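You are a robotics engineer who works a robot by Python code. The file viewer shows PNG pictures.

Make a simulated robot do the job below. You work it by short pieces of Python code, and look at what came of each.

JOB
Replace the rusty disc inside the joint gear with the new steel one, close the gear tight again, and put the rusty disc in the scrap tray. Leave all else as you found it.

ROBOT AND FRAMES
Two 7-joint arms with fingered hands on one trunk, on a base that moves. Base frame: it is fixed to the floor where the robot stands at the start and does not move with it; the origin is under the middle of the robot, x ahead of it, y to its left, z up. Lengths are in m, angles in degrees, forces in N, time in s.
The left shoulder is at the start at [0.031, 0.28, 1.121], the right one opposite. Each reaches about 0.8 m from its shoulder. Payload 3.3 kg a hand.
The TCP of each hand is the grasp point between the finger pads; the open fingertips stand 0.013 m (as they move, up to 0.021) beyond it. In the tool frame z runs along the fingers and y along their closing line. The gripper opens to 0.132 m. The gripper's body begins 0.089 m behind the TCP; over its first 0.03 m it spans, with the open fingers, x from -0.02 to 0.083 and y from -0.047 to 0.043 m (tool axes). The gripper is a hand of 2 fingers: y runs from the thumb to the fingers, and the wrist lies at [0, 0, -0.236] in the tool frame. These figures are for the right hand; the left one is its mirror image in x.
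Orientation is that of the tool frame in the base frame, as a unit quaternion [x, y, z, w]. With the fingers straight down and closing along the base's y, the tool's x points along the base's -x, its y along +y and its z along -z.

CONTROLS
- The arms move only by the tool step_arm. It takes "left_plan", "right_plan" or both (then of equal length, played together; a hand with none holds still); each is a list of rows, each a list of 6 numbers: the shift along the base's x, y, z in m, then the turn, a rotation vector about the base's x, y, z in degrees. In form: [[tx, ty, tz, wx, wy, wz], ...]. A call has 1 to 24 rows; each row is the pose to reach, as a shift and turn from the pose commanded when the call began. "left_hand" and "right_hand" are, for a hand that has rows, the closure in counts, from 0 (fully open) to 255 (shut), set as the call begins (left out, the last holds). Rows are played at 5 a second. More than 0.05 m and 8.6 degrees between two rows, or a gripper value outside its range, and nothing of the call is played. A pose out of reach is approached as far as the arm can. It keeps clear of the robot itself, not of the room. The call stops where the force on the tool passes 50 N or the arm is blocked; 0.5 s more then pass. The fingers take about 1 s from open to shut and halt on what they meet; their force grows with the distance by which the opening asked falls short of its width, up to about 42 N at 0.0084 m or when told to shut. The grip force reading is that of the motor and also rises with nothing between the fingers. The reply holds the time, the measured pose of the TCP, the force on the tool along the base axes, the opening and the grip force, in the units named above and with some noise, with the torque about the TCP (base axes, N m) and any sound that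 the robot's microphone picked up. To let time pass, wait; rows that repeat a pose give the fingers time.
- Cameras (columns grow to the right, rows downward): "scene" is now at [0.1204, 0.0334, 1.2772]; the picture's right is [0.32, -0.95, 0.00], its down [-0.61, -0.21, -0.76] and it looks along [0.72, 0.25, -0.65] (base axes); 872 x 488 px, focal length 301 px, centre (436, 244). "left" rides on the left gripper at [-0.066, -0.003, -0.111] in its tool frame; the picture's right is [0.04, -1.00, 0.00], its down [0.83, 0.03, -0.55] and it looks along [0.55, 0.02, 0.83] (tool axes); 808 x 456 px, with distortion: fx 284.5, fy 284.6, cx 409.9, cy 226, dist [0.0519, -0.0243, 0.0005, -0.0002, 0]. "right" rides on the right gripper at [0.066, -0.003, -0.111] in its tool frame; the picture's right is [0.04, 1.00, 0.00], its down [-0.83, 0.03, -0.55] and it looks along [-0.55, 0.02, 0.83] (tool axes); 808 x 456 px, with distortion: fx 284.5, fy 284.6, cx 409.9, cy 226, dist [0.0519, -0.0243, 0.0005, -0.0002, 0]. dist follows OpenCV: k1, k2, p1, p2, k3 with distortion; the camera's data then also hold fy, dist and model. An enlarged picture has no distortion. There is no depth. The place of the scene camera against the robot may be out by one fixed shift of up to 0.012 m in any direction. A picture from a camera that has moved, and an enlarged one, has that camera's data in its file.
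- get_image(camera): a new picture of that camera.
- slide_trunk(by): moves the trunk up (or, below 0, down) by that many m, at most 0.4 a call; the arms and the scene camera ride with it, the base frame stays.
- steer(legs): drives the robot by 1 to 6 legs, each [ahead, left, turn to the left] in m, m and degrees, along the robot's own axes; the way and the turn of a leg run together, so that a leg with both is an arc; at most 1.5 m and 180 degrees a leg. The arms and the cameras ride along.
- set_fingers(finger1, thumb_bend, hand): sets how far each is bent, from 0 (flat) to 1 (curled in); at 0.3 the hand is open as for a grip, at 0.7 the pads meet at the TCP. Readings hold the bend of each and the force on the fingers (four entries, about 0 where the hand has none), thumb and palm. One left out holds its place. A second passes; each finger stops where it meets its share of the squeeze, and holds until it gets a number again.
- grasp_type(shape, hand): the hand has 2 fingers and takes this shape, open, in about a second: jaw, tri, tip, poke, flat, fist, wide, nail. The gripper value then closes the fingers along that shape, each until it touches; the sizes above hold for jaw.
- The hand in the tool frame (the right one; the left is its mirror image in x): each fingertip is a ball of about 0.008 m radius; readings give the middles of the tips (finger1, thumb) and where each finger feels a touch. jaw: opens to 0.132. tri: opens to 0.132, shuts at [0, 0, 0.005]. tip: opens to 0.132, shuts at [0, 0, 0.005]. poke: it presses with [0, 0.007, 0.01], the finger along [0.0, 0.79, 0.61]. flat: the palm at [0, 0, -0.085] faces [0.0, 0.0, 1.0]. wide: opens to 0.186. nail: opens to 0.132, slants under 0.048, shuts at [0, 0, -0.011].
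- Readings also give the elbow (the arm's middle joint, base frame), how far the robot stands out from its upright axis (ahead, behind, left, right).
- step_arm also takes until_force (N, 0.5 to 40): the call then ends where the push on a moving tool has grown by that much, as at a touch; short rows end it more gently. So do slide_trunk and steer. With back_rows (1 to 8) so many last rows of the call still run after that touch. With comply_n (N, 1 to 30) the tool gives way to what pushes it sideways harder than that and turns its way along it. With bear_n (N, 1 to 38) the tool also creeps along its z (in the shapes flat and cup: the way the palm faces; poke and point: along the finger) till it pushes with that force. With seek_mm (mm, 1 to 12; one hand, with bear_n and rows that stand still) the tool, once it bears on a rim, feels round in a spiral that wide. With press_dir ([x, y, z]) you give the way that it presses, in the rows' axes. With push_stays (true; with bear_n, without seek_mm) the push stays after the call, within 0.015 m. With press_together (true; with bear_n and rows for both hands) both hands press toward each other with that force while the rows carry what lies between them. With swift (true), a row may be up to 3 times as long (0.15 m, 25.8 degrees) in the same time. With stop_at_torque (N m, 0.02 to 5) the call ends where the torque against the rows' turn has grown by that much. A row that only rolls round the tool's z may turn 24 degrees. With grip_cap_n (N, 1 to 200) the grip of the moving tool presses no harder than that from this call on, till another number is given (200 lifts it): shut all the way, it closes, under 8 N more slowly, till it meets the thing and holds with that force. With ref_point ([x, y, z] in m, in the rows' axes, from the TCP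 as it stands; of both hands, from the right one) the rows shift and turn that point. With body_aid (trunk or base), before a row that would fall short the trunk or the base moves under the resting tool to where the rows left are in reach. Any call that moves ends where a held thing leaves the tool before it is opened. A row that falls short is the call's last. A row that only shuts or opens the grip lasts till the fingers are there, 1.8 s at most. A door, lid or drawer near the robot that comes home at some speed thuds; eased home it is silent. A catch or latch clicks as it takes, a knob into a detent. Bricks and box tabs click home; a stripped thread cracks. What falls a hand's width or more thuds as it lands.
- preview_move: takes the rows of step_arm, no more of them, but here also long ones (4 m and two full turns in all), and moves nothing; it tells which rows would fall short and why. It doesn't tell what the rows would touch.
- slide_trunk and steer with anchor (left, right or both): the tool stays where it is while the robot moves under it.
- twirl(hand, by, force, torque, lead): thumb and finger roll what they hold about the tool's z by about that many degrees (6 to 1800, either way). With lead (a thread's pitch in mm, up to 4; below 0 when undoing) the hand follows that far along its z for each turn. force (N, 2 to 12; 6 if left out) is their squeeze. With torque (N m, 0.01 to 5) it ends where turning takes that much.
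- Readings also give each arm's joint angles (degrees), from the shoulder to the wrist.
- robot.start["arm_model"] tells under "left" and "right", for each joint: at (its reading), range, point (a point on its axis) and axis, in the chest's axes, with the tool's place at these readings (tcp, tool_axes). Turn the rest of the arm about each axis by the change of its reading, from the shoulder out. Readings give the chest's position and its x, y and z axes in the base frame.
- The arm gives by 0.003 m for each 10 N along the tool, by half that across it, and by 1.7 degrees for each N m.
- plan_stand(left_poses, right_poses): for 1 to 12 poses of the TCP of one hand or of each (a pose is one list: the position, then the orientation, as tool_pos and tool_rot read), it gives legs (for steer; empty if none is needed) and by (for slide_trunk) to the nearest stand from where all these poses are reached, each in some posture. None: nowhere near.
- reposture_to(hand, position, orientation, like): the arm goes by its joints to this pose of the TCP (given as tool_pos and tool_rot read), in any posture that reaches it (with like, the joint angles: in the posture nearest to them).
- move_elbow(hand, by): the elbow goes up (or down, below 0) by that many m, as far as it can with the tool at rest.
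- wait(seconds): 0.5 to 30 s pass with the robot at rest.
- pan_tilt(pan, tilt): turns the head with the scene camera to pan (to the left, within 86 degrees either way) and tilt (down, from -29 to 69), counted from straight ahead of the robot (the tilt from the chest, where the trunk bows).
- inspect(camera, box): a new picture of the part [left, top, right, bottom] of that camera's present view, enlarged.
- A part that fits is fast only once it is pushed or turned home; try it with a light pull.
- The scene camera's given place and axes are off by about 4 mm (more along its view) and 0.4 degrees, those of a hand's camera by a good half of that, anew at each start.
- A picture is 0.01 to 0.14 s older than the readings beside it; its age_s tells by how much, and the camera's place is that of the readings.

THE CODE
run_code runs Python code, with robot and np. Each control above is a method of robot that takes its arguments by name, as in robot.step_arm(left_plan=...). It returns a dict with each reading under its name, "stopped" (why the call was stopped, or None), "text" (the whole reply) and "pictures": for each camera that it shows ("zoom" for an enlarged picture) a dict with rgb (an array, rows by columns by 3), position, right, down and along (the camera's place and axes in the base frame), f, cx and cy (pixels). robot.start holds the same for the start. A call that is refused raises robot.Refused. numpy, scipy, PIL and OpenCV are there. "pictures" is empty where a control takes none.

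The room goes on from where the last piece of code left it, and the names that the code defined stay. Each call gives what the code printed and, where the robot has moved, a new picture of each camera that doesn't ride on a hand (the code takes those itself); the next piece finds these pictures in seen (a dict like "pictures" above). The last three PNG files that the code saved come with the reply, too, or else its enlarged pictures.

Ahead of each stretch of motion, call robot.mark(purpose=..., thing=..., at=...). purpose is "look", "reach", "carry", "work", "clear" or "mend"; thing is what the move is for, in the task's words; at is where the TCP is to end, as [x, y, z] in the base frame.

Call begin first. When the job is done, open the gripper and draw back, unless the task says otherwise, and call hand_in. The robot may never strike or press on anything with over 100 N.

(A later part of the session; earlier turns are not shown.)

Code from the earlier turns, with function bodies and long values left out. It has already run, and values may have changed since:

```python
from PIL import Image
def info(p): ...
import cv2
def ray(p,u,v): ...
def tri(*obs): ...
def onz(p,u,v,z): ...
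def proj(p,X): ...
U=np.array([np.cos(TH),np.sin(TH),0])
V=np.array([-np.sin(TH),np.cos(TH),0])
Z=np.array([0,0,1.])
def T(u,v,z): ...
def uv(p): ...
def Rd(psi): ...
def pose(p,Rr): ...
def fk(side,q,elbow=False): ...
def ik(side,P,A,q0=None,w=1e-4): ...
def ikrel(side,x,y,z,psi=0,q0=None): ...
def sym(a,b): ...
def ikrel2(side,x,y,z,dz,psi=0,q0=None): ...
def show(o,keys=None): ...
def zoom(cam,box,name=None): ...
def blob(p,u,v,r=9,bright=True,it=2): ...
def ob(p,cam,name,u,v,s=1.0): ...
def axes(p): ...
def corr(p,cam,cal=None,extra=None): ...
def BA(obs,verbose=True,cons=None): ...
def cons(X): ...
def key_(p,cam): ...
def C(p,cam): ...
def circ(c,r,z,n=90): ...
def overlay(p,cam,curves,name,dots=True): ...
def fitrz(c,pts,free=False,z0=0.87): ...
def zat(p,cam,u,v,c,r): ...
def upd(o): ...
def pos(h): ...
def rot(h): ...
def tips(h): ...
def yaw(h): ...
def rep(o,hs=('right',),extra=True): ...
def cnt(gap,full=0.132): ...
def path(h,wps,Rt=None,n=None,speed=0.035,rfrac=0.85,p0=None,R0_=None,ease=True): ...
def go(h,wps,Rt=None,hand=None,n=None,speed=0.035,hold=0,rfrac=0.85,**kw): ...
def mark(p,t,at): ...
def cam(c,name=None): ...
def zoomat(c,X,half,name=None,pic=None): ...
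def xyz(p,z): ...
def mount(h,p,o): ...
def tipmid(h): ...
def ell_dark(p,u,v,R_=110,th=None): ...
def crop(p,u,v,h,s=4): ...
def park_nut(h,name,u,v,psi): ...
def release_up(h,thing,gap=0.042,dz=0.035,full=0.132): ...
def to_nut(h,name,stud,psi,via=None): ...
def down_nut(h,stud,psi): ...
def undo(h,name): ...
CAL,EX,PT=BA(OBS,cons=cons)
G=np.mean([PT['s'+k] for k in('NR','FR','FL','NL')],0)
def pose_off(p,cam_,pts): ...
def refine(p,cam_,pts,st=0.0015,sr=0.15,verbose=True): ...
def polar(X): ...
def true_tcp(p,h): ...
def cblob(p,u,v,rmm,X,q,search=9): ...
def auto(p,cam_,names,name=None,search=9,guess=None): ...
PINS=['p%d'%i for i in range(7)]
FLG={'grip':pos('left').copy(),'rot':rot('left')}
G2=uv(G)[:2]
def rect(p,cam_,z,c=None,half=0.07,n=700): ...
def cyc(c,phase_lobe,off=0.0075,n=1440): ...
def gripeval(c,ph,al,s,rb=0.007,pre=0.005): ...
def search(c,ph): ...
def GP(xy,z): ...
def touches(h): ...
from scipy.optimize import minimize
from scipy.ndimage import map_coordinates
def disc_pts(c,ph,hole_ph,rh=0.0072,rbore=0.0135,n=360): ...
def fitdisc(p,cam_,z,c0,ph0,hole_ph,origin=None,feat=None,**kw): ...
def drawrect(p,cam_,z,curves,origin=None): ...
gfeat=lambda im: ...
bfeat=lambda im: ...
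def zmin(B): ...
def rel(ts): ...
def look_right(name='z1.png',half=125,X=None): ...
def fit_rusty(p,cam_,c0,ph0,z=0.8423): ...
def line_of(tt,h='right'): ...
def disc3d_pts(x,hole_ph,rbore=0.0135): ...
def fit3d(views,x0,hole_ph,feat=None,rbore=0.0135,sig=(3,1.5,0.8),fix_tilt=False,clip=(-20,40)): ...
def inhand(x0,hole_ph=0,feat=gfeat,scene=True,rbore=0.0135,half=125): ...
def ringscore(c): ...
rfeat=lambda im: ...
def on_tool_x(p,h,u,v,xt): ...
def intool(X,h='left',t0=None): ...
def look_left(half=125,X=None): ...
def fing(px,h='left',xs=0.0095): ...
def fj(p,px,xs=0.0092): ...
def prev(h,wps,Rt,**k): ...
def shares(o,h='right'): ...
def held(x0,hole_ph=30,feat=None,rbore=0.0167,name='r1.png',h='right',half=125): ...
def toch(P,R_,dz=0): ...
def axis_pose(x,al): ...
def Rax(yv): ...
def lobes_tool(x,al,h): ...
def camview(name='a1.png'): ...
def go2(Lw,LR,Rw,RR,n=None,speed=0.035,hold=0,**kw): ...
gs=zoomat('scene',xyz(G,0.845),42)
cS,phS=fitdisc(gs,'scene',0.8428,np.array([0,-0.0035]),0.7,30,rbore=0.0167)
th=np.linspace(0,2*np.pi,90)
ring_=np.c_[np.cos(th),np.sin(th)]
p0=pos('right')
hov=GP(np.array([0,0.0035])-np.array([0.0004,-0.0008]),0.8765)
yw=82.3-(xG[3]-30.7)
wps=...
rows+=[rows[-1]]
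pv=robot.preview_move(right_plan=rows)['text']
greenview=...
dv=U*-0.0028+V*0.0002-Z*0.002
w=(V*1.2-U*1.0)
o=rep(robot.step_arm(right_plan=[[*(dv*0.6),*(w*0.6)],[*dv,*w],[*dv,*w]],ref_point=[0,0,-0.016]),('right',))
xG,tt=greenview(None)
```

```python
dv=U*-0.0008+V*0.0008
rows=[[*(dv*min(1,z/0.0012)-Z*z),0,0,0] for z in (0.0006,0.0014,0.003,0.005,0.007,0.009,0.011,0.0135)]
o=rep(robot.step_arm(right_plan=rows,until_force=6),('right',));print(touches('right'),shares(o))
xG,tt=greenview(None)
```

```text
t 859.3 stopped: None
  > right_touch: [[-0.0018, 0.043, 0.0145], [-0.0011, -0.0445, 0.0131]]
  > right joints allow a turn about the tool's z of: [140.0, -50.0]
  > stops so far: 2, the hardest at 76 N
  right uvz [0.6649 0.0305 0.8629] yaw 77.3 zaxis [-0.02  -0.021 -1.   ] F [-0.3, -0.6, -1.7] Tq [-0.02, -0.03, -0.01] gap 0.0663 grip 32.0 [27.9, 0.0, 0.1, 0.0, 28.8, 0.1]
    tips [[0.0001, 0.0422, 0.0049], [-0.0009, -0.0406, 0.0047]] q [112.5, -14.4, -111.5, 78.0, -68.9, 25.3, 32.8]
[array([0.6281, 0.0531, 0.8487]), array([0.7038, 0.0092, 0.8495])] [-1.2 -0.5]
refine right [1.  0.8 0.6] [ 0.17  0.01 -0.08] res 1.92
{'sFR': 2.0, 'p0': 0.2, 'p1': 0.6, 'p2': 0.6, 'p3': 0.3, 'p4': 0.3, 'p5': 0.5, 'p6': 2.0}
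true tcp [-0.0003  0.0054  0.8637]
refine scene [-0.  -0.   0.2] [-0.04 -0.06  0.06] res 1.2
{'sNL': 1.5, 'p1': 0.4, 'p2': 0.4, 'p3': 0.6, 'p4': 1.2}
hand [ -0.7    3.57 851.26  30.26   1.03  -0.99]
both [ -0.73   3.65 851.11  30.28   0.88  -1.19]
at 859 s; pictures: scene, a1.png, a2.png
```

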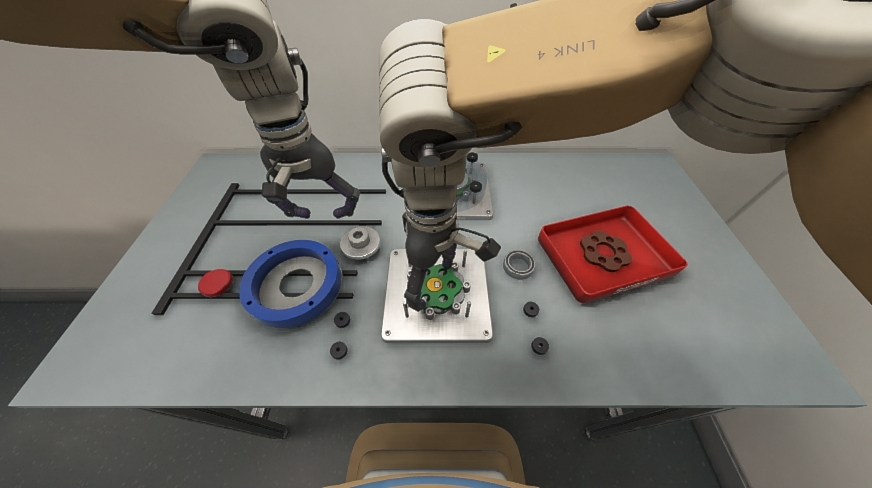

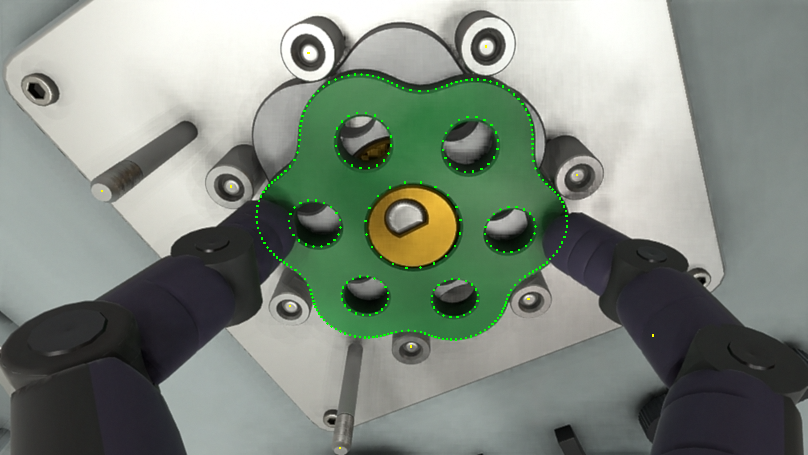

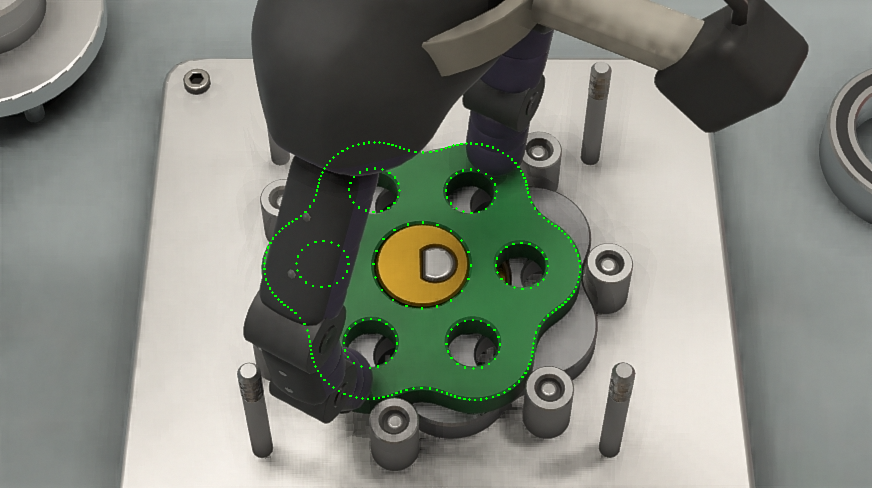

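```python
p0=pos('right');hr=T(0.7214,-0.165,0.900)
mark('clear','green disc of the joint gear',hr)
rows=[[0,0,-0.001,0,0,0],[0,0,-0.0005,0,0,0],[0,0,0.004,0,0,0],[0,0,0.017,0,0,0],[0,0,0.033,0,0,0]]
rows2=path('right',[xyz(p0+(hr-p0)*0.12,0.908),xyz(p0+(hr-p0)*0.6,0.910),hr],Rd(107),p0=p0+Z*0.033,n=10)
rows+=[[r[0],r[1],r[2]+0.033]+r[3:] for r in rows2]
o=rep(robot.step_arm(right_plan=rows,right_hand=cnt(0.0745)),('right',),False)
o=rep(robot.grasp_type(shape='tip',hand='left'),('left',),False)
gs=zoomat('scene',xyz(G,0.845),42,'s1.png');auto(gs,'scene',['sNR','sNL','sFR','sFL']+PINS,search=12)
cG,phG=fitdisc(gs,'scene',0.8518,np.array([0,0.0035]),30.3,0,feat=gfeat);print('green',cG,phG)
fl=zoomat('left',xyz(FLG['spot'],0.85),85,'a1.png');fs=zoomat('scene',xyz(FLG['spot'],0.845),24,'a2.png')
```

```text
t 863.2 stopped: None
  > right joints allow a turn about the tool's z of: [190.0, -170.0]
  > stops so far: 2, the hardest at 76 N
  right uvz [ 0.7205 -0.1644  0.8994] yaw 106.7 zaxis [-0.006 -0.002 -1.   ] F [0.3, -0.4, 0.1] Tq [-0.02, 0.02, 0.02] gap 0.0743 grip 0.1 [0.0, 0.1, 0.0, 0.0, 0.0, 0.0]
t 864.1 stopped: None
  > stops so far: 2, the hardest at 76 N
  left uvz [0.7601 0.2136 0.9052] yaw -162.9 zaxis [-0.002 -0.002 -1.   ] F [-0.2, -0.3, -0.8] Tq [0.01, 0.01, 0.02] gap 0.1279 grip 0.0 [0.0, 0.0, 0.0, 0.0, 0.1, 0.0]
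refine scene [-0.4 -0.   0.3] [ 0.   -0.08 -0.03] res 1.44
{'sNR': 0.9, 'sNL': 1.7, 'p0': 0.3, 'p1': 0.2, 'p2': 0.2, 'p3': 0.5, 'p4': 0.7, 'p5': 0.8, 'p6': 0.4}
green [-0.0003  0.003 ] 29.479319309099495
at 864 s; pictures: scene, s1.png, a1.png, a2.png
```

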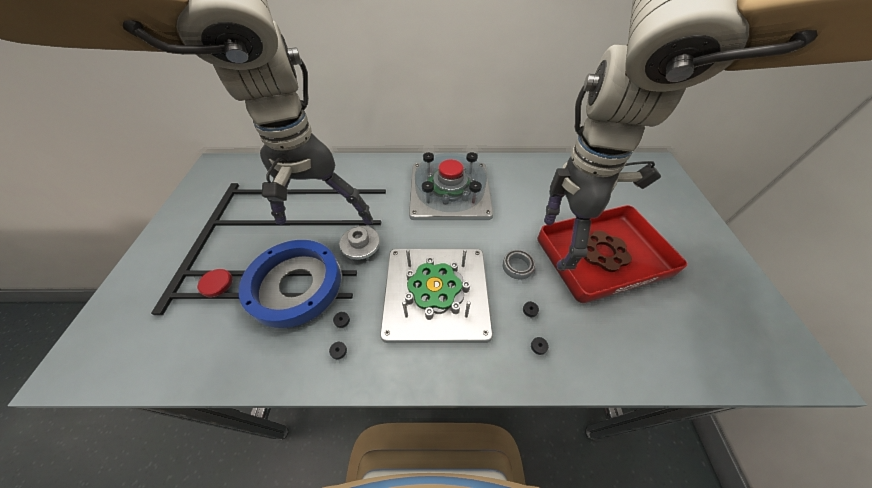

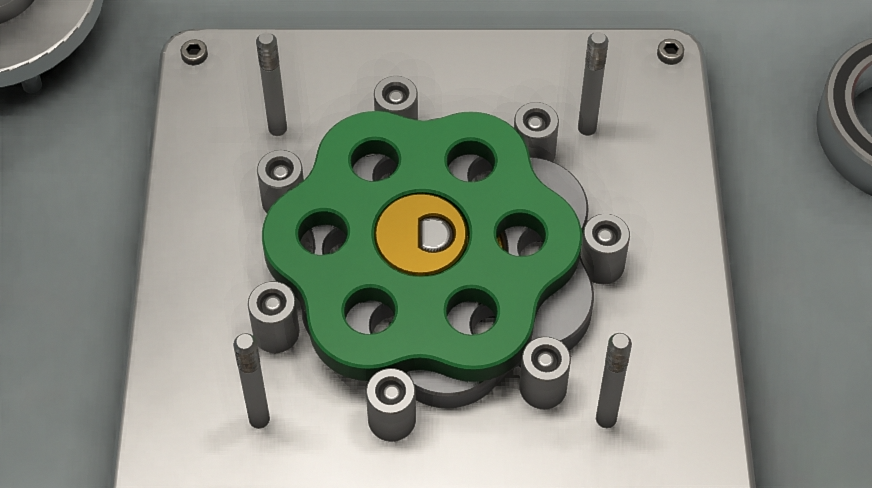

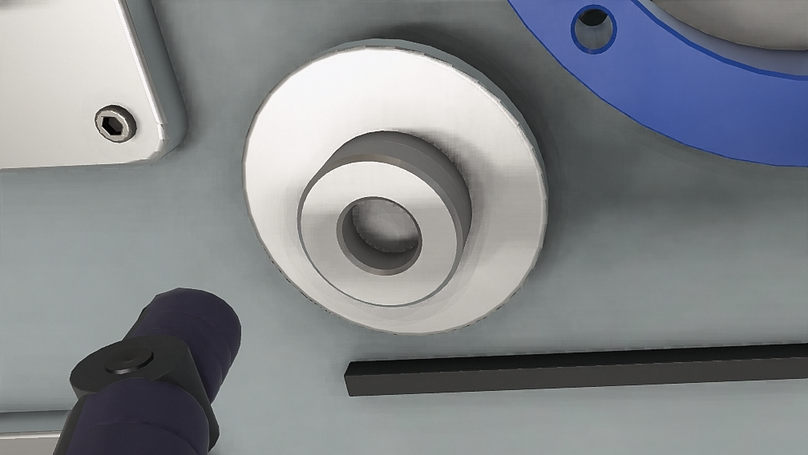

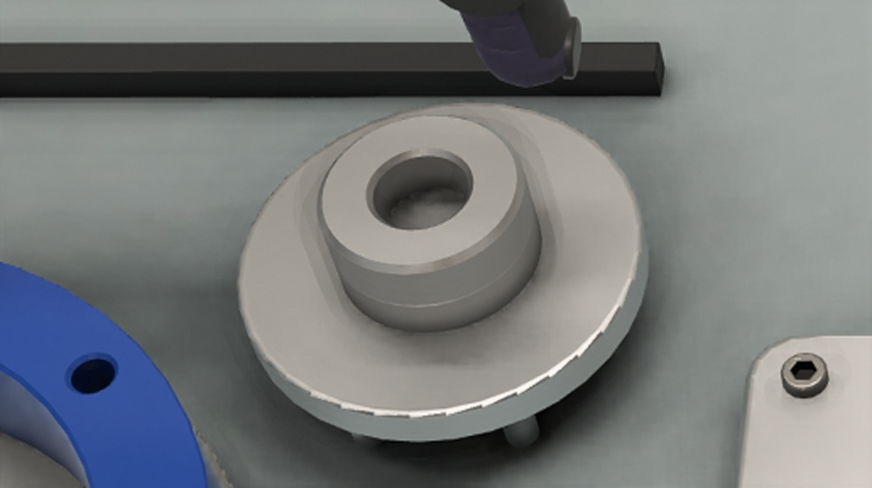

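```python
def fitcirc(views,x0,radii,sig=(3,1.5,0.8),fixz=False):
    """x=[u,v,z] mm; circles of given radii (m) and z offsets in a level plane"""
    th=np.linspace(0,2*np.pi,120,endpoint=False);D=np.cos(th)[:,None]*U+np.sin(th)[:,None]*V
    x=np.array(x0,float)
    for sg in sig:
        Fs=[(C(p,c_),cv2.GaussianBlur(np.asarray(p['rgb']).astype(np.float32),(0,0),sg)) for p,c_ in views]
        def score(y):
            c0=T(y[0]/1000,y[1]/1000,(x[2] if fixz else y[2])/1000);s=0
            for q,Fb in Fs:
                sm=lambda X:np.stack([map_coordinates(Fb[...,k],(proj(q,X)-0.5).T[::-1],order=1,mode='nearest') for k in range(3)],1)
                for r,dz in radii: s-=np.mean(np.sqrt(np.linalg.norm(sm(c0+Z*dz+D*(r-0.0003))-sm(c0+Z*dz+D*(r+0.0003)),axis=1)))
            return s
        y=x[:2] if fixz else x
        y=minimize(score,y,method='Nelder-Mead',options=dict(initial_simplex=y+np.r_[np.zeros((1,len(y))),np.eye(len(y))*0.8],xatol=.02,fatol=1e-4)).x
        x[:len(y)]=y
    curves=[T(*(x/1000))+Z*dz+D*r for r,dz in radii]
    return x,curves
r1=rect(fl,'left',0.860,uv(FLG['spot'])[:2],half=0.04,n=500);r2=rect(fs,'scene',0.860,uv(FLG['spot'])[:2],half=0.04,n=500)
Image.fromarray(np.hstack([r1,r2])).save('a1.png')
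fr=zoomat('right',xyz(FLG['spot'],0.835),38,'a2.png')
q=C(fs,'scene')
for px in[(521,437),(363,437)]:
    X=uv(onz(q,*px,0.8215));d=X[:2]-uv(FLG['spot'])[:2];print(X,np.linalg.norm(d),np.degrees(np.arctan2(d[1],d[0])))
Image.fromarray(np.hstack([np.asarray(FLG['picS']['rgb'])[:455,:808],np.asarray(FLG['picR']['rgb'])[:455,:808]]).astype(np.uint8)).save('a3.png')
```

```text
[0.7358 0.1531 0.8215] 0.028896995173677834 -150.59856665733201
[0.7357 0.1817 0.8215] 0.029125960279201918 150.34556948352875
at 864 s; pictures: a1.png, a2.png, a3.png
```

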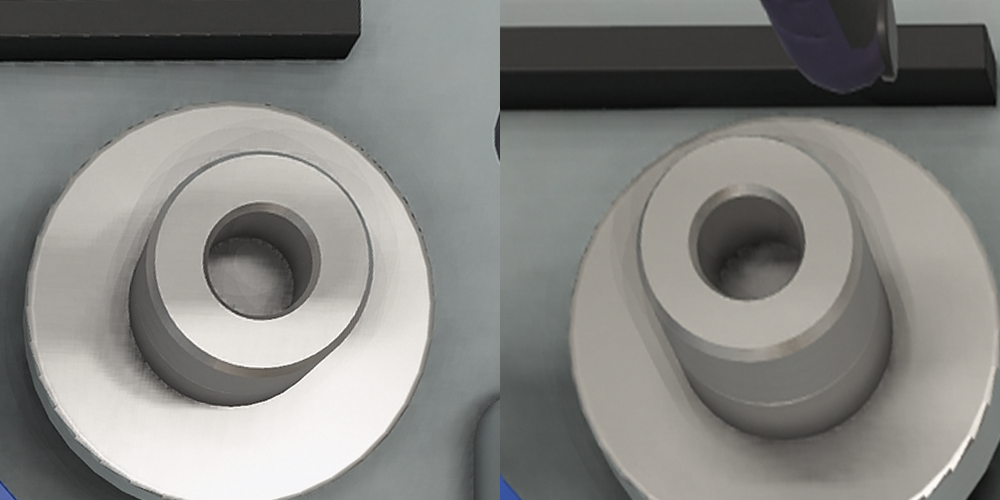

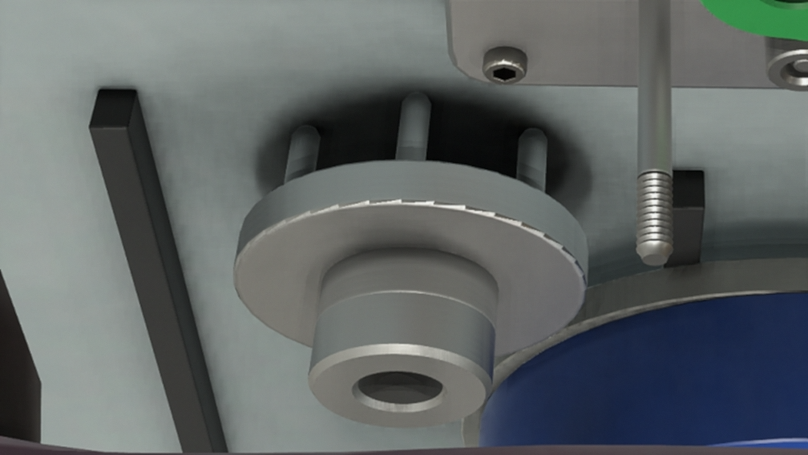

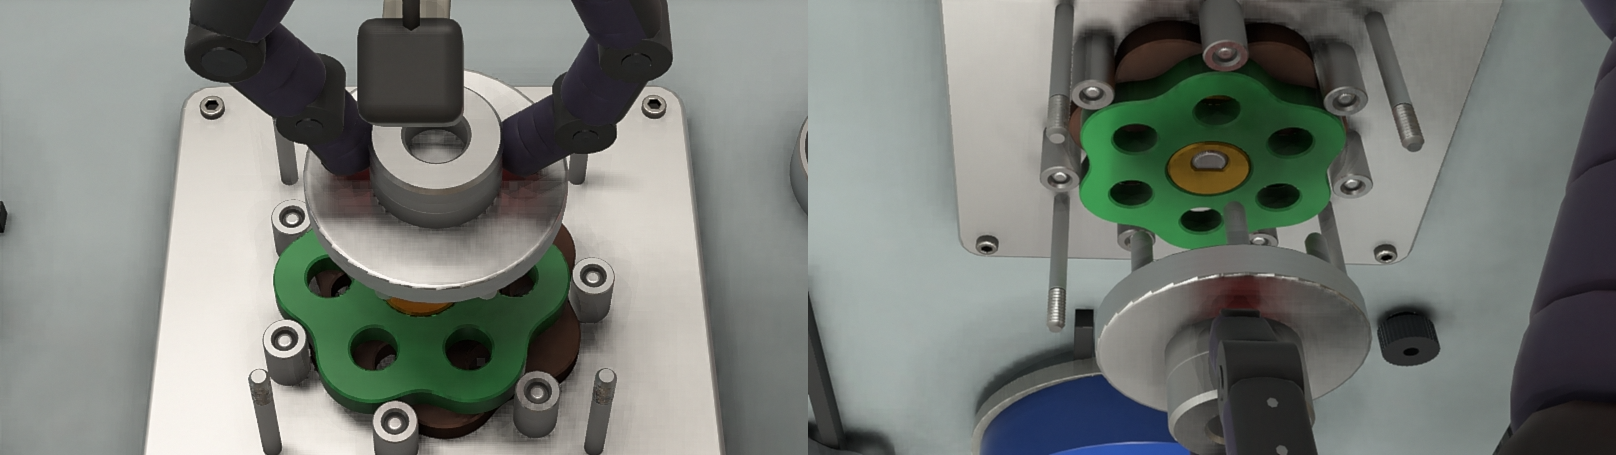

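```python
fg=T(0.7603,0.1663,0.8588)
mark('reach','output flange of the joint gear',fg)
o=go('left',[xyz(fg+(pos('left')-fg)*0.15,0.896),xyz(fg,0.878)],Rd(197),hand=cnt(0.052),hold=1,grip_cap_n=20)
fl=zoomat('left',xyz(fg,0.855),95)
xF,cv=fitcirc([(fl,'left')],[760,166,860],[(0.0167,0),(0.0094,0),(0.0348,-0.0175)]);print(xF)
overlay(fl,'left',[c_[::2] for c_ in cv],'a1.png')
print([uv(t_) for t_ in tips('left')])
```

```text
t 866.1 stopped: None
  > left joints allow a turn about the tool's z of: [260.0, -110.0]
  > stops so far: 2, the hardest at 76 N
  left uvz [0.7602 0.1654 0.8787] yaw -162.9 zaxis [-0.002 -0.002 -1.   ] F [0.2, -0.1, -0.3] Tq [-0.01, 0.05, 0.03] gap 0.043 grip 0.0 [0.1, 0.0, 0.1, 0.1, 0.0, 0.0]
    tips [[0.0001, 0.0248, 0.004], [-0.0002, -0.0297, 0.0039]] q [116.4, 2.4, -125.6, 74.6, -62.5, 31.8, 72.3]
[759.6986 166.4115 864.003 ]
[array([0.7603, 0.1406, 0.8747]), array([0.7599, 0.1951, 0.8748])]
at 866 s; pictures: scene, a1.png
```

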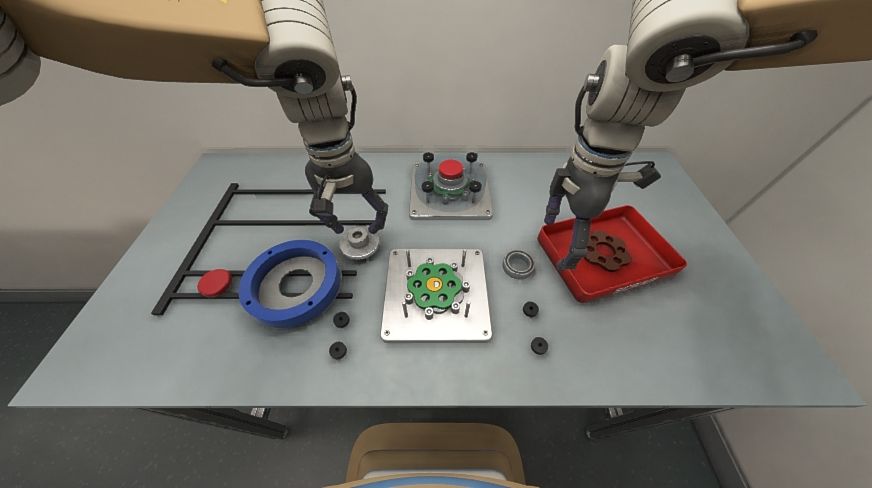

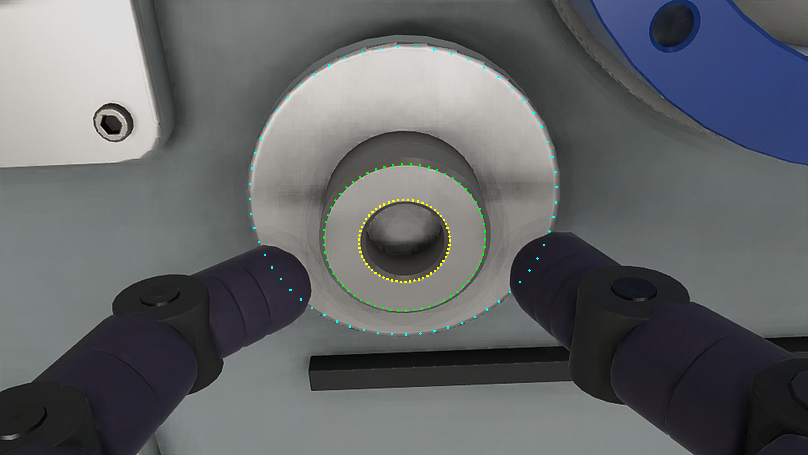

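```python
fs=zoomat('scene',xyz(fg,0.85),24);fr=zoomat('right',xyz(fg,0.85),38)
xF,cv=fitcirc([(fl,'left'),(fs,'scene'),(fr,'right')],[760,166.5,863],[(0.0168,0),(0.0094,0)]);print(xF)
overlay(fl,'left',[c_[::2] for c_ in cv],'a1.png');overlay(fs,'scene',[c_[::2] for c_ in cv],'a2.png');overlay(fr,'right',[c_[::2] for c_ in cv],'a3.png')
```

```text
[759.9794 166.4418 863.4978]
at 866 s; pictures: a1.png, a2.png, a3.png
```

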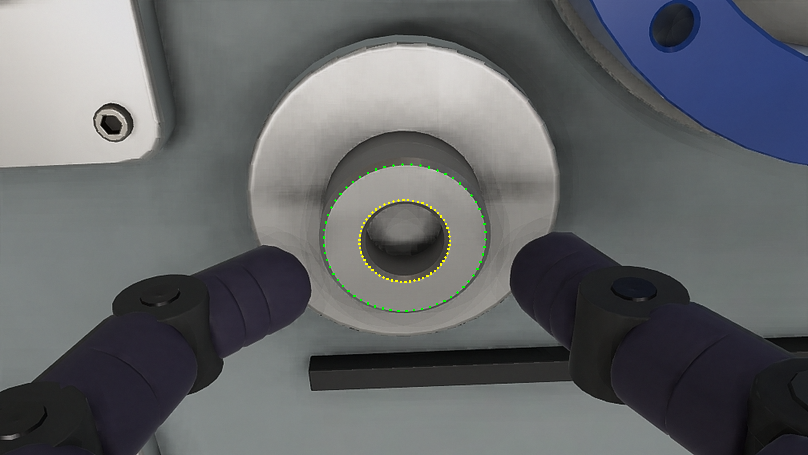

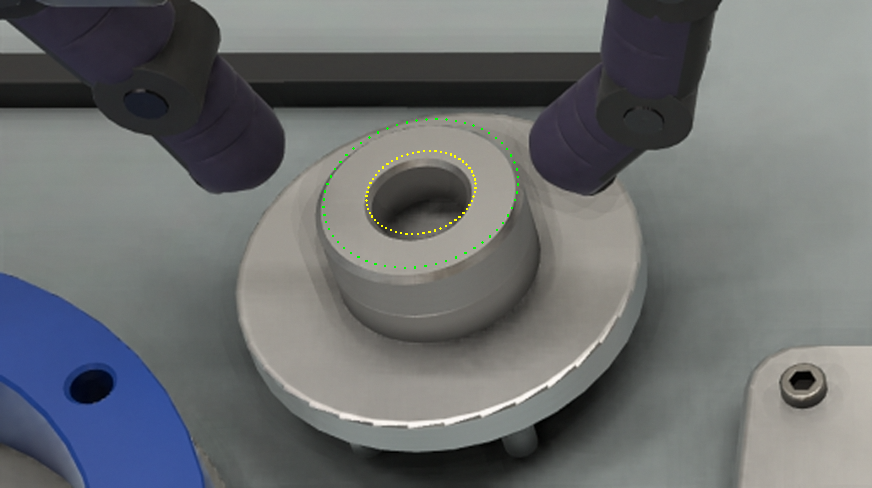

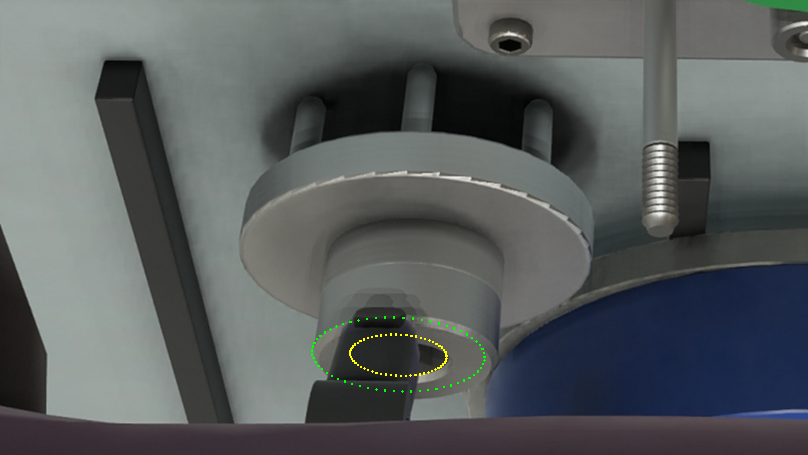

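```python
fg=T(0.7603,0.1664,0.8603)
o=go('left',[fg+Z*0.008,fg],Rd(197),n=5,hold=1,until_force=4)
print(touches('left'),[uv(t_) for t_ in tips('left')])
fl=zoomat('left',xyz(fg,0.855),110)
xF,cv=fitcirc([(fl,'left')],[760,166.4,863],[(0.0168,0),(0.0094,0)]);print(xF,xF-uv(pos('left'))*1000)
overlay(fl,'left',[c_[::2] for c_ in cv],'a1.png')
```

```text
t 867.6 stopped: None
  > left joints allow a turn about the tool's z of: [260.0, -110.0]
  > stops so far: 2, the hardest at 76 N
  left uvz [0.7603 0.1671 0.8601] yaw -163.4 zaxis [-0.004  0.011 -1.   ] F [0.3, 0.3, 0.0] Tq [0.05, 0.03, -0.01] gap 0.0509 grip 0.1 [0.1, 0.1, 0.0, 0.1, 0.0, 0.1]
    tips [[0.0002, 0.0345, 0.0052], [-0.0007, -0.0335, 0.0051]] q [114.2, 2.3, -126.3, 74.4, -61.6, 29.9, 72.0]
[] [array([0.7602, 0.1327, 0.8545]), array([0.7598, 0.2007, 0.8554])]
[760.3737 166.1297 860.8471] [ 0.0926 -0.9879  0.7471]
at 868 s; pictures: scene, a1.png
```

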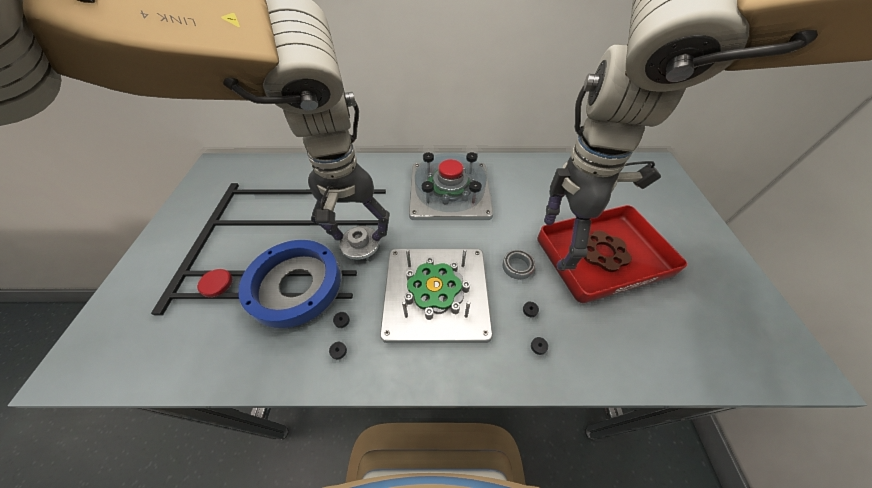

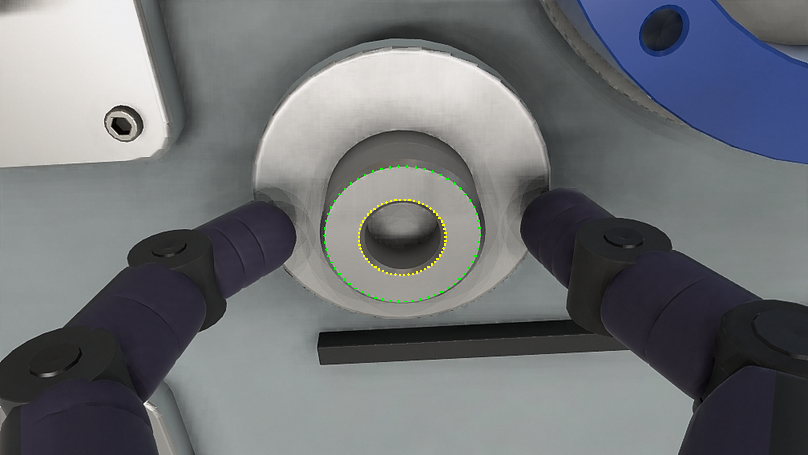

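```python
dv=-V*0.0005-Z*0.0008
o=rep(robot.step_arm(left_plan=[[*dv,0,0,0]]*5,left_hand=cnt(0.018),grip_cap_n=20),('left',))
print(touches('left'),shares(o,'left'))
FLG['grip2']=pos('left').copy();FLG['rot2']=rot('left')
mark('carry','output flange of the joint gear',xyz(G,0.874))
o=rep(robot.step_arm(left_plan=[[0,0,z,0,0,0] for z in(0.003,0.009,0.018,0.024)]),('left',))
print(touches('left'),shares(o,'left'))
fl=zoomat('left',pos('left')-Z*0.005,110)
xF,cv=fitcirc([(fl,'left')],uv(pos('left'))*1000+[0,0,1.5],[(0.0168,0),(0.0094,0)]);print(xF,xF-uv(pos('left'))*1000)
overlay(fl,'left',[c_[::2] for c_ in cv],'a1.png')
fs=zoomat('scene',pos('left')-Z*0.015,26,'a2.png');fr=zoomat('right',pos('left')-Z*0.025,38,'a3.png')
```

```text
t 869.3 stopped: None
  > left_mean force: [-0.16, 0.33, 0.12]
  > left_touch: [[-0.0012, 0.018, 0.0049], [-0.0012, -0.0158, 0.0045]]
  > right_mean force: [-0.04, -0.23, 0.17]
  > left joints allow a turn about the tool's z of: [260.0, -110.0]
  > stops so far: 2, the hardest at 76 N
  left uvz [0.7617 0.168  0.8593] yaw -163.4 zaxis [-0.004  0.011 -1.   ] F [0.5, 0.7, -0.5] Tq [-0.03, -0.03, -0.02] gap 0.0311 grip 20.0 [16.9, 0.1, 0.0, 0.0, 17.6, 0.0]
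    tips [[0.0003, 0.0231, 0.0051], [-0.0003, -0.0217, 0.0045]] q [114.0, 2.2, -126.4, 74.2, -61.5, 29.9, 71.9]
[array([0.7604, 0.1501, 0.8542]), array([0.7606, 0.1839, 0.855 ])] [ 0.9 -0.8]
t 870.7 stopped: None
  > left_touch: [[-0.0007, 0.0189, 0.0049], [-0.0001, -0.0172, 0.0037]]
  > left joints allow a turn about the tool's z of: [260.0, -110.0]
  > stops so far: 2, the hardest at 76 N
  left uvz [0.7601 0.1676 0.8837] yaw -163.4 zaxis [-0.004  0.011 -1.   ] F [0.1, -0.1, -1.2] Tq [0.0, 0.01, -0.01] gap 0.0312 grip 19.5 [17.1, 0.0, 0.0, 0.1, 17.3, 0.0]
    tips [[0.0003, 0.0231, 0.0051], [-0.0003, -0.0217, 0.0045]] q [117.0, 2.3, -125.3, 74.4, -63.6, 32.3, 71.3]
[array([0.7592, 0.1487, 0.8786]), array([0.7601, 0.1848, 0.8802])] [-0.6 -0.6]
[758.4693 165.7331 885.5217] [-1.6419 -1.8547  1.8217]
at 871 s; pictures: scene, a1.png, a2.png, a3.png
```

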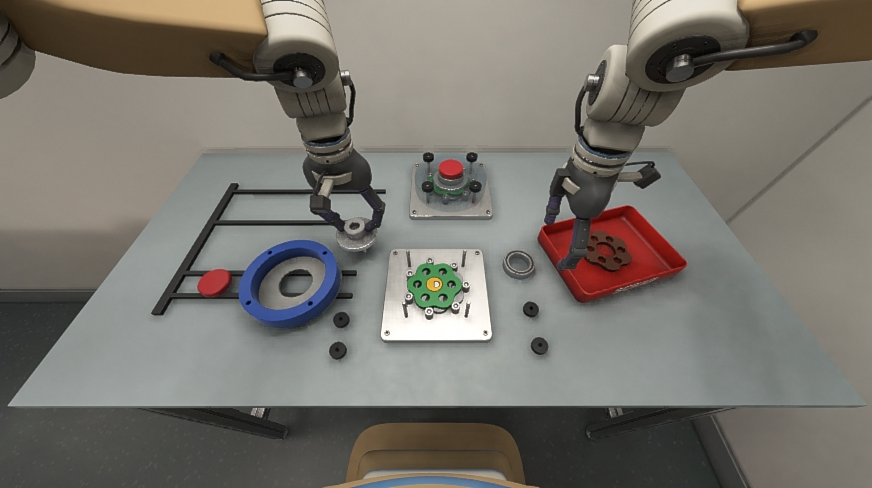

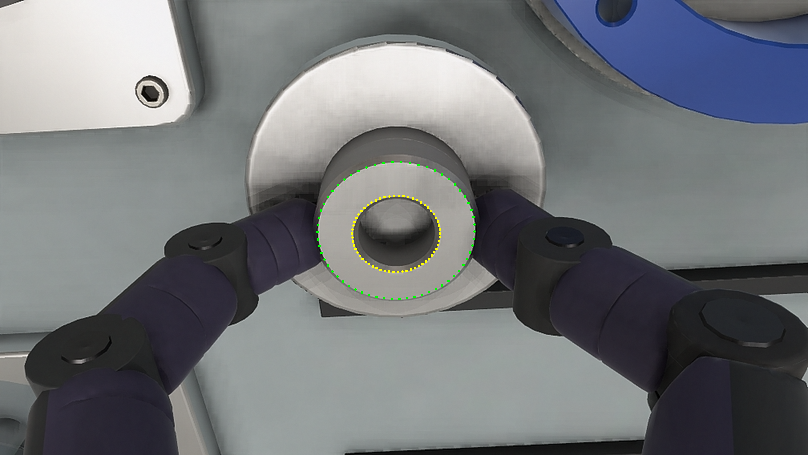

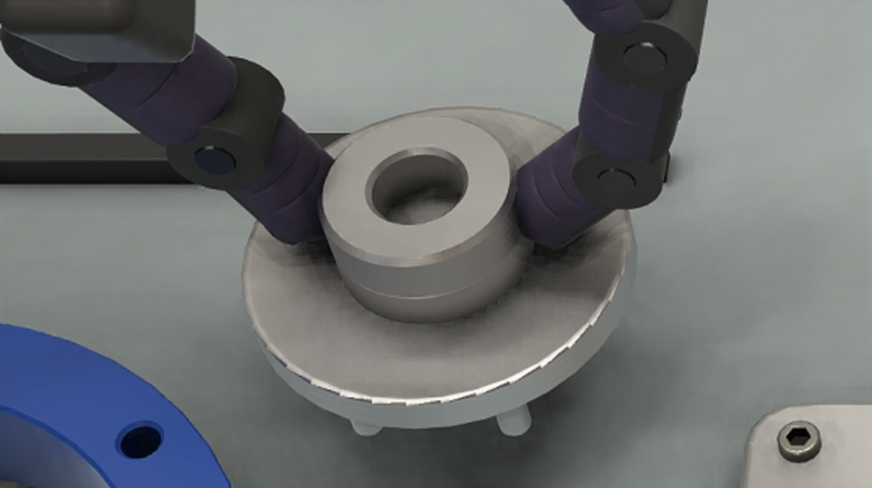

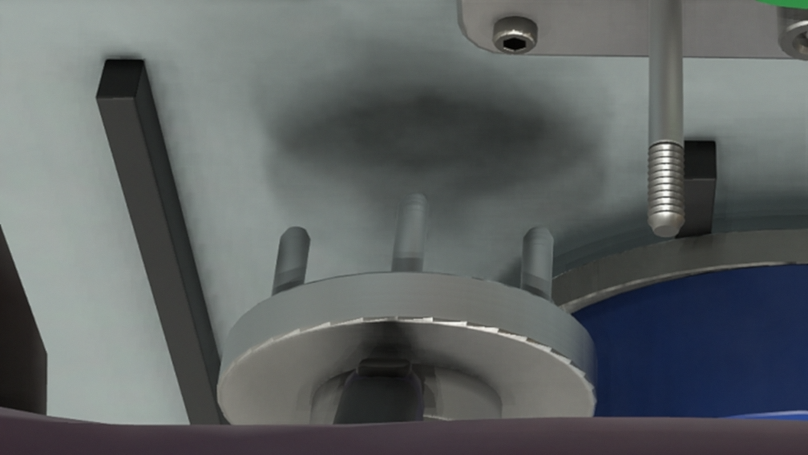

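```python
p0=pos('left');hov=GP(np.array([0.0015,0.0013]),0.8945)
wps=[xyz(p0+(hov-p0)*0.03,0.905),xyz(p0+(hov-p0)*0.25,0.926),xyz(p0+(hov-p0)*0.65,0.931),xyz(p0+(hov-p0)*0.97,0.922),xyz(hov,0.908),hov]
rows=path('left',wps,FLG['rot2'],n=14);rows+=[rows[-1]]
pv=robot.preview_move(left_plan=rows)['text'];print(pv[:200])
o=rep(robot.step_arm(left_plan=rows),('left',));print(touches('left'),shares(o,'left'))
def flangeview():
    a=zoomat('left',xyz(G,0.866),150);auto(a,'left',['sNR','sFR','sNL','sFL']+PINS,search=12);tt=true_tcp(a,'left');print('true tcp',uv(tt)-np.r_[G2,0])
    c1=zoomat('scene',xyz(G,0.862),42);auto(c1,'scene',['sNR','sNL','sFR','sFL']+PINS,search=12)
    r=zoomat('right',xyz(G,0.862),52);auto(r,'right',['sNR','sFR','sNL','sFL']+PINS,search=14)
    x,cv=fitcirc([(a,'left')],uv(tt)*1000+[-1.6,-1.8,1.5],[(0.0168,0),(0.0094,0)]);print('hub',x-np.r_[G2*1000,0])
    return a,c1,r,x,cv,tt
a,c1,r,xF,cv,tt=flangeview()
def pinpts(c,z,ph): return np.array([GP(c+0.0277*np.array([np.cos(t_),np.sin(t_)]),z) for t_ in np.radians(ph+60*np.arange(6))])
cF=xF[:2]/1000-G2;zp=xF[2]/1000-0.0415
axes_=np.concatenate([pinpts(cF,z_,29.9) for z_ in np.linspace(zp,zp+0.008,5)])
overlay(a,'left',[c_[::2] for c_ in cv],'a1.png');overlay(c1,'scene',[axes_,cv[0][::2]],'a2.png');overlay(r,'right',[axes_,cv[0][::2]],'a3.png')
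```

```text
every row is in reach
left fingertips at the last pose, as now bent (base frame): [[0.638, 0.2, 0.889], [0.625, 0.243, 0.89]]
t 873.9 stopped: None
  > left_touch: [[-0.0007, 0.0194, 0.0055], [-0.001, -0.0153, 0.004]]
  > left joints allow a turn about the tool's z of: [10.0, -80.0]
  > stops so far: 2, the hardest at 76 N
  left uvz [0.6691 0.0275 0.893 ] yaw -163.3 zaxis [-0.004  0.003 -1.   ] F [-0.4, 0.3, -0.6] Tq [-0.01, -0.01, 0.0] gap 0.0311 grip 20.2 [17.2, 0.1, 0.0, 0.0, 17.4, 0.0]
    tips [[0.0003, 0.0231, 0.0051], [-0.0003, -0.0217, 0.0045]] q [118.1, -13.5, -111.5, 79.6, -67.1, 29.3, 93.7]
[array([0.6682, 0.0081, 0.8875]), array([0.6681, 0.0428, 0.889 ])] [-0.  -0.6]
refine left [-0.7 -1.6  1. ] [-0.04 -0.02  0.02] res 0.6
{'sNR': 1.2, 'sNL': 0.7, 'p2': 1.0, 'p3': 0.4, 'p4': 0.6, 'p5': 1.2}
true tcp [ 0.002  -0.0004  0.894 ]
refine scene [-0.1 -0.  -0.2] [-0.03 -0.1   0.02] res 2.28
{'sNR': 1.2, 'sNL': 2.4, 'p2': 0.5, 'p3': 2.3, 'p4': 0.9, 'p5': 0.9, 'p6': 0.6}
refine right [ 0.7 -2.8  2.5] [0.15 0.05 0.05] res 1.2
{'sNL': 2.6, 'sFL': 1.1, 'p1': 1.9}
hub [ -1.1677  -0.3246 898.3884]
at 874 s; pictures: scene, a1.png, a2.png, a3.png
```

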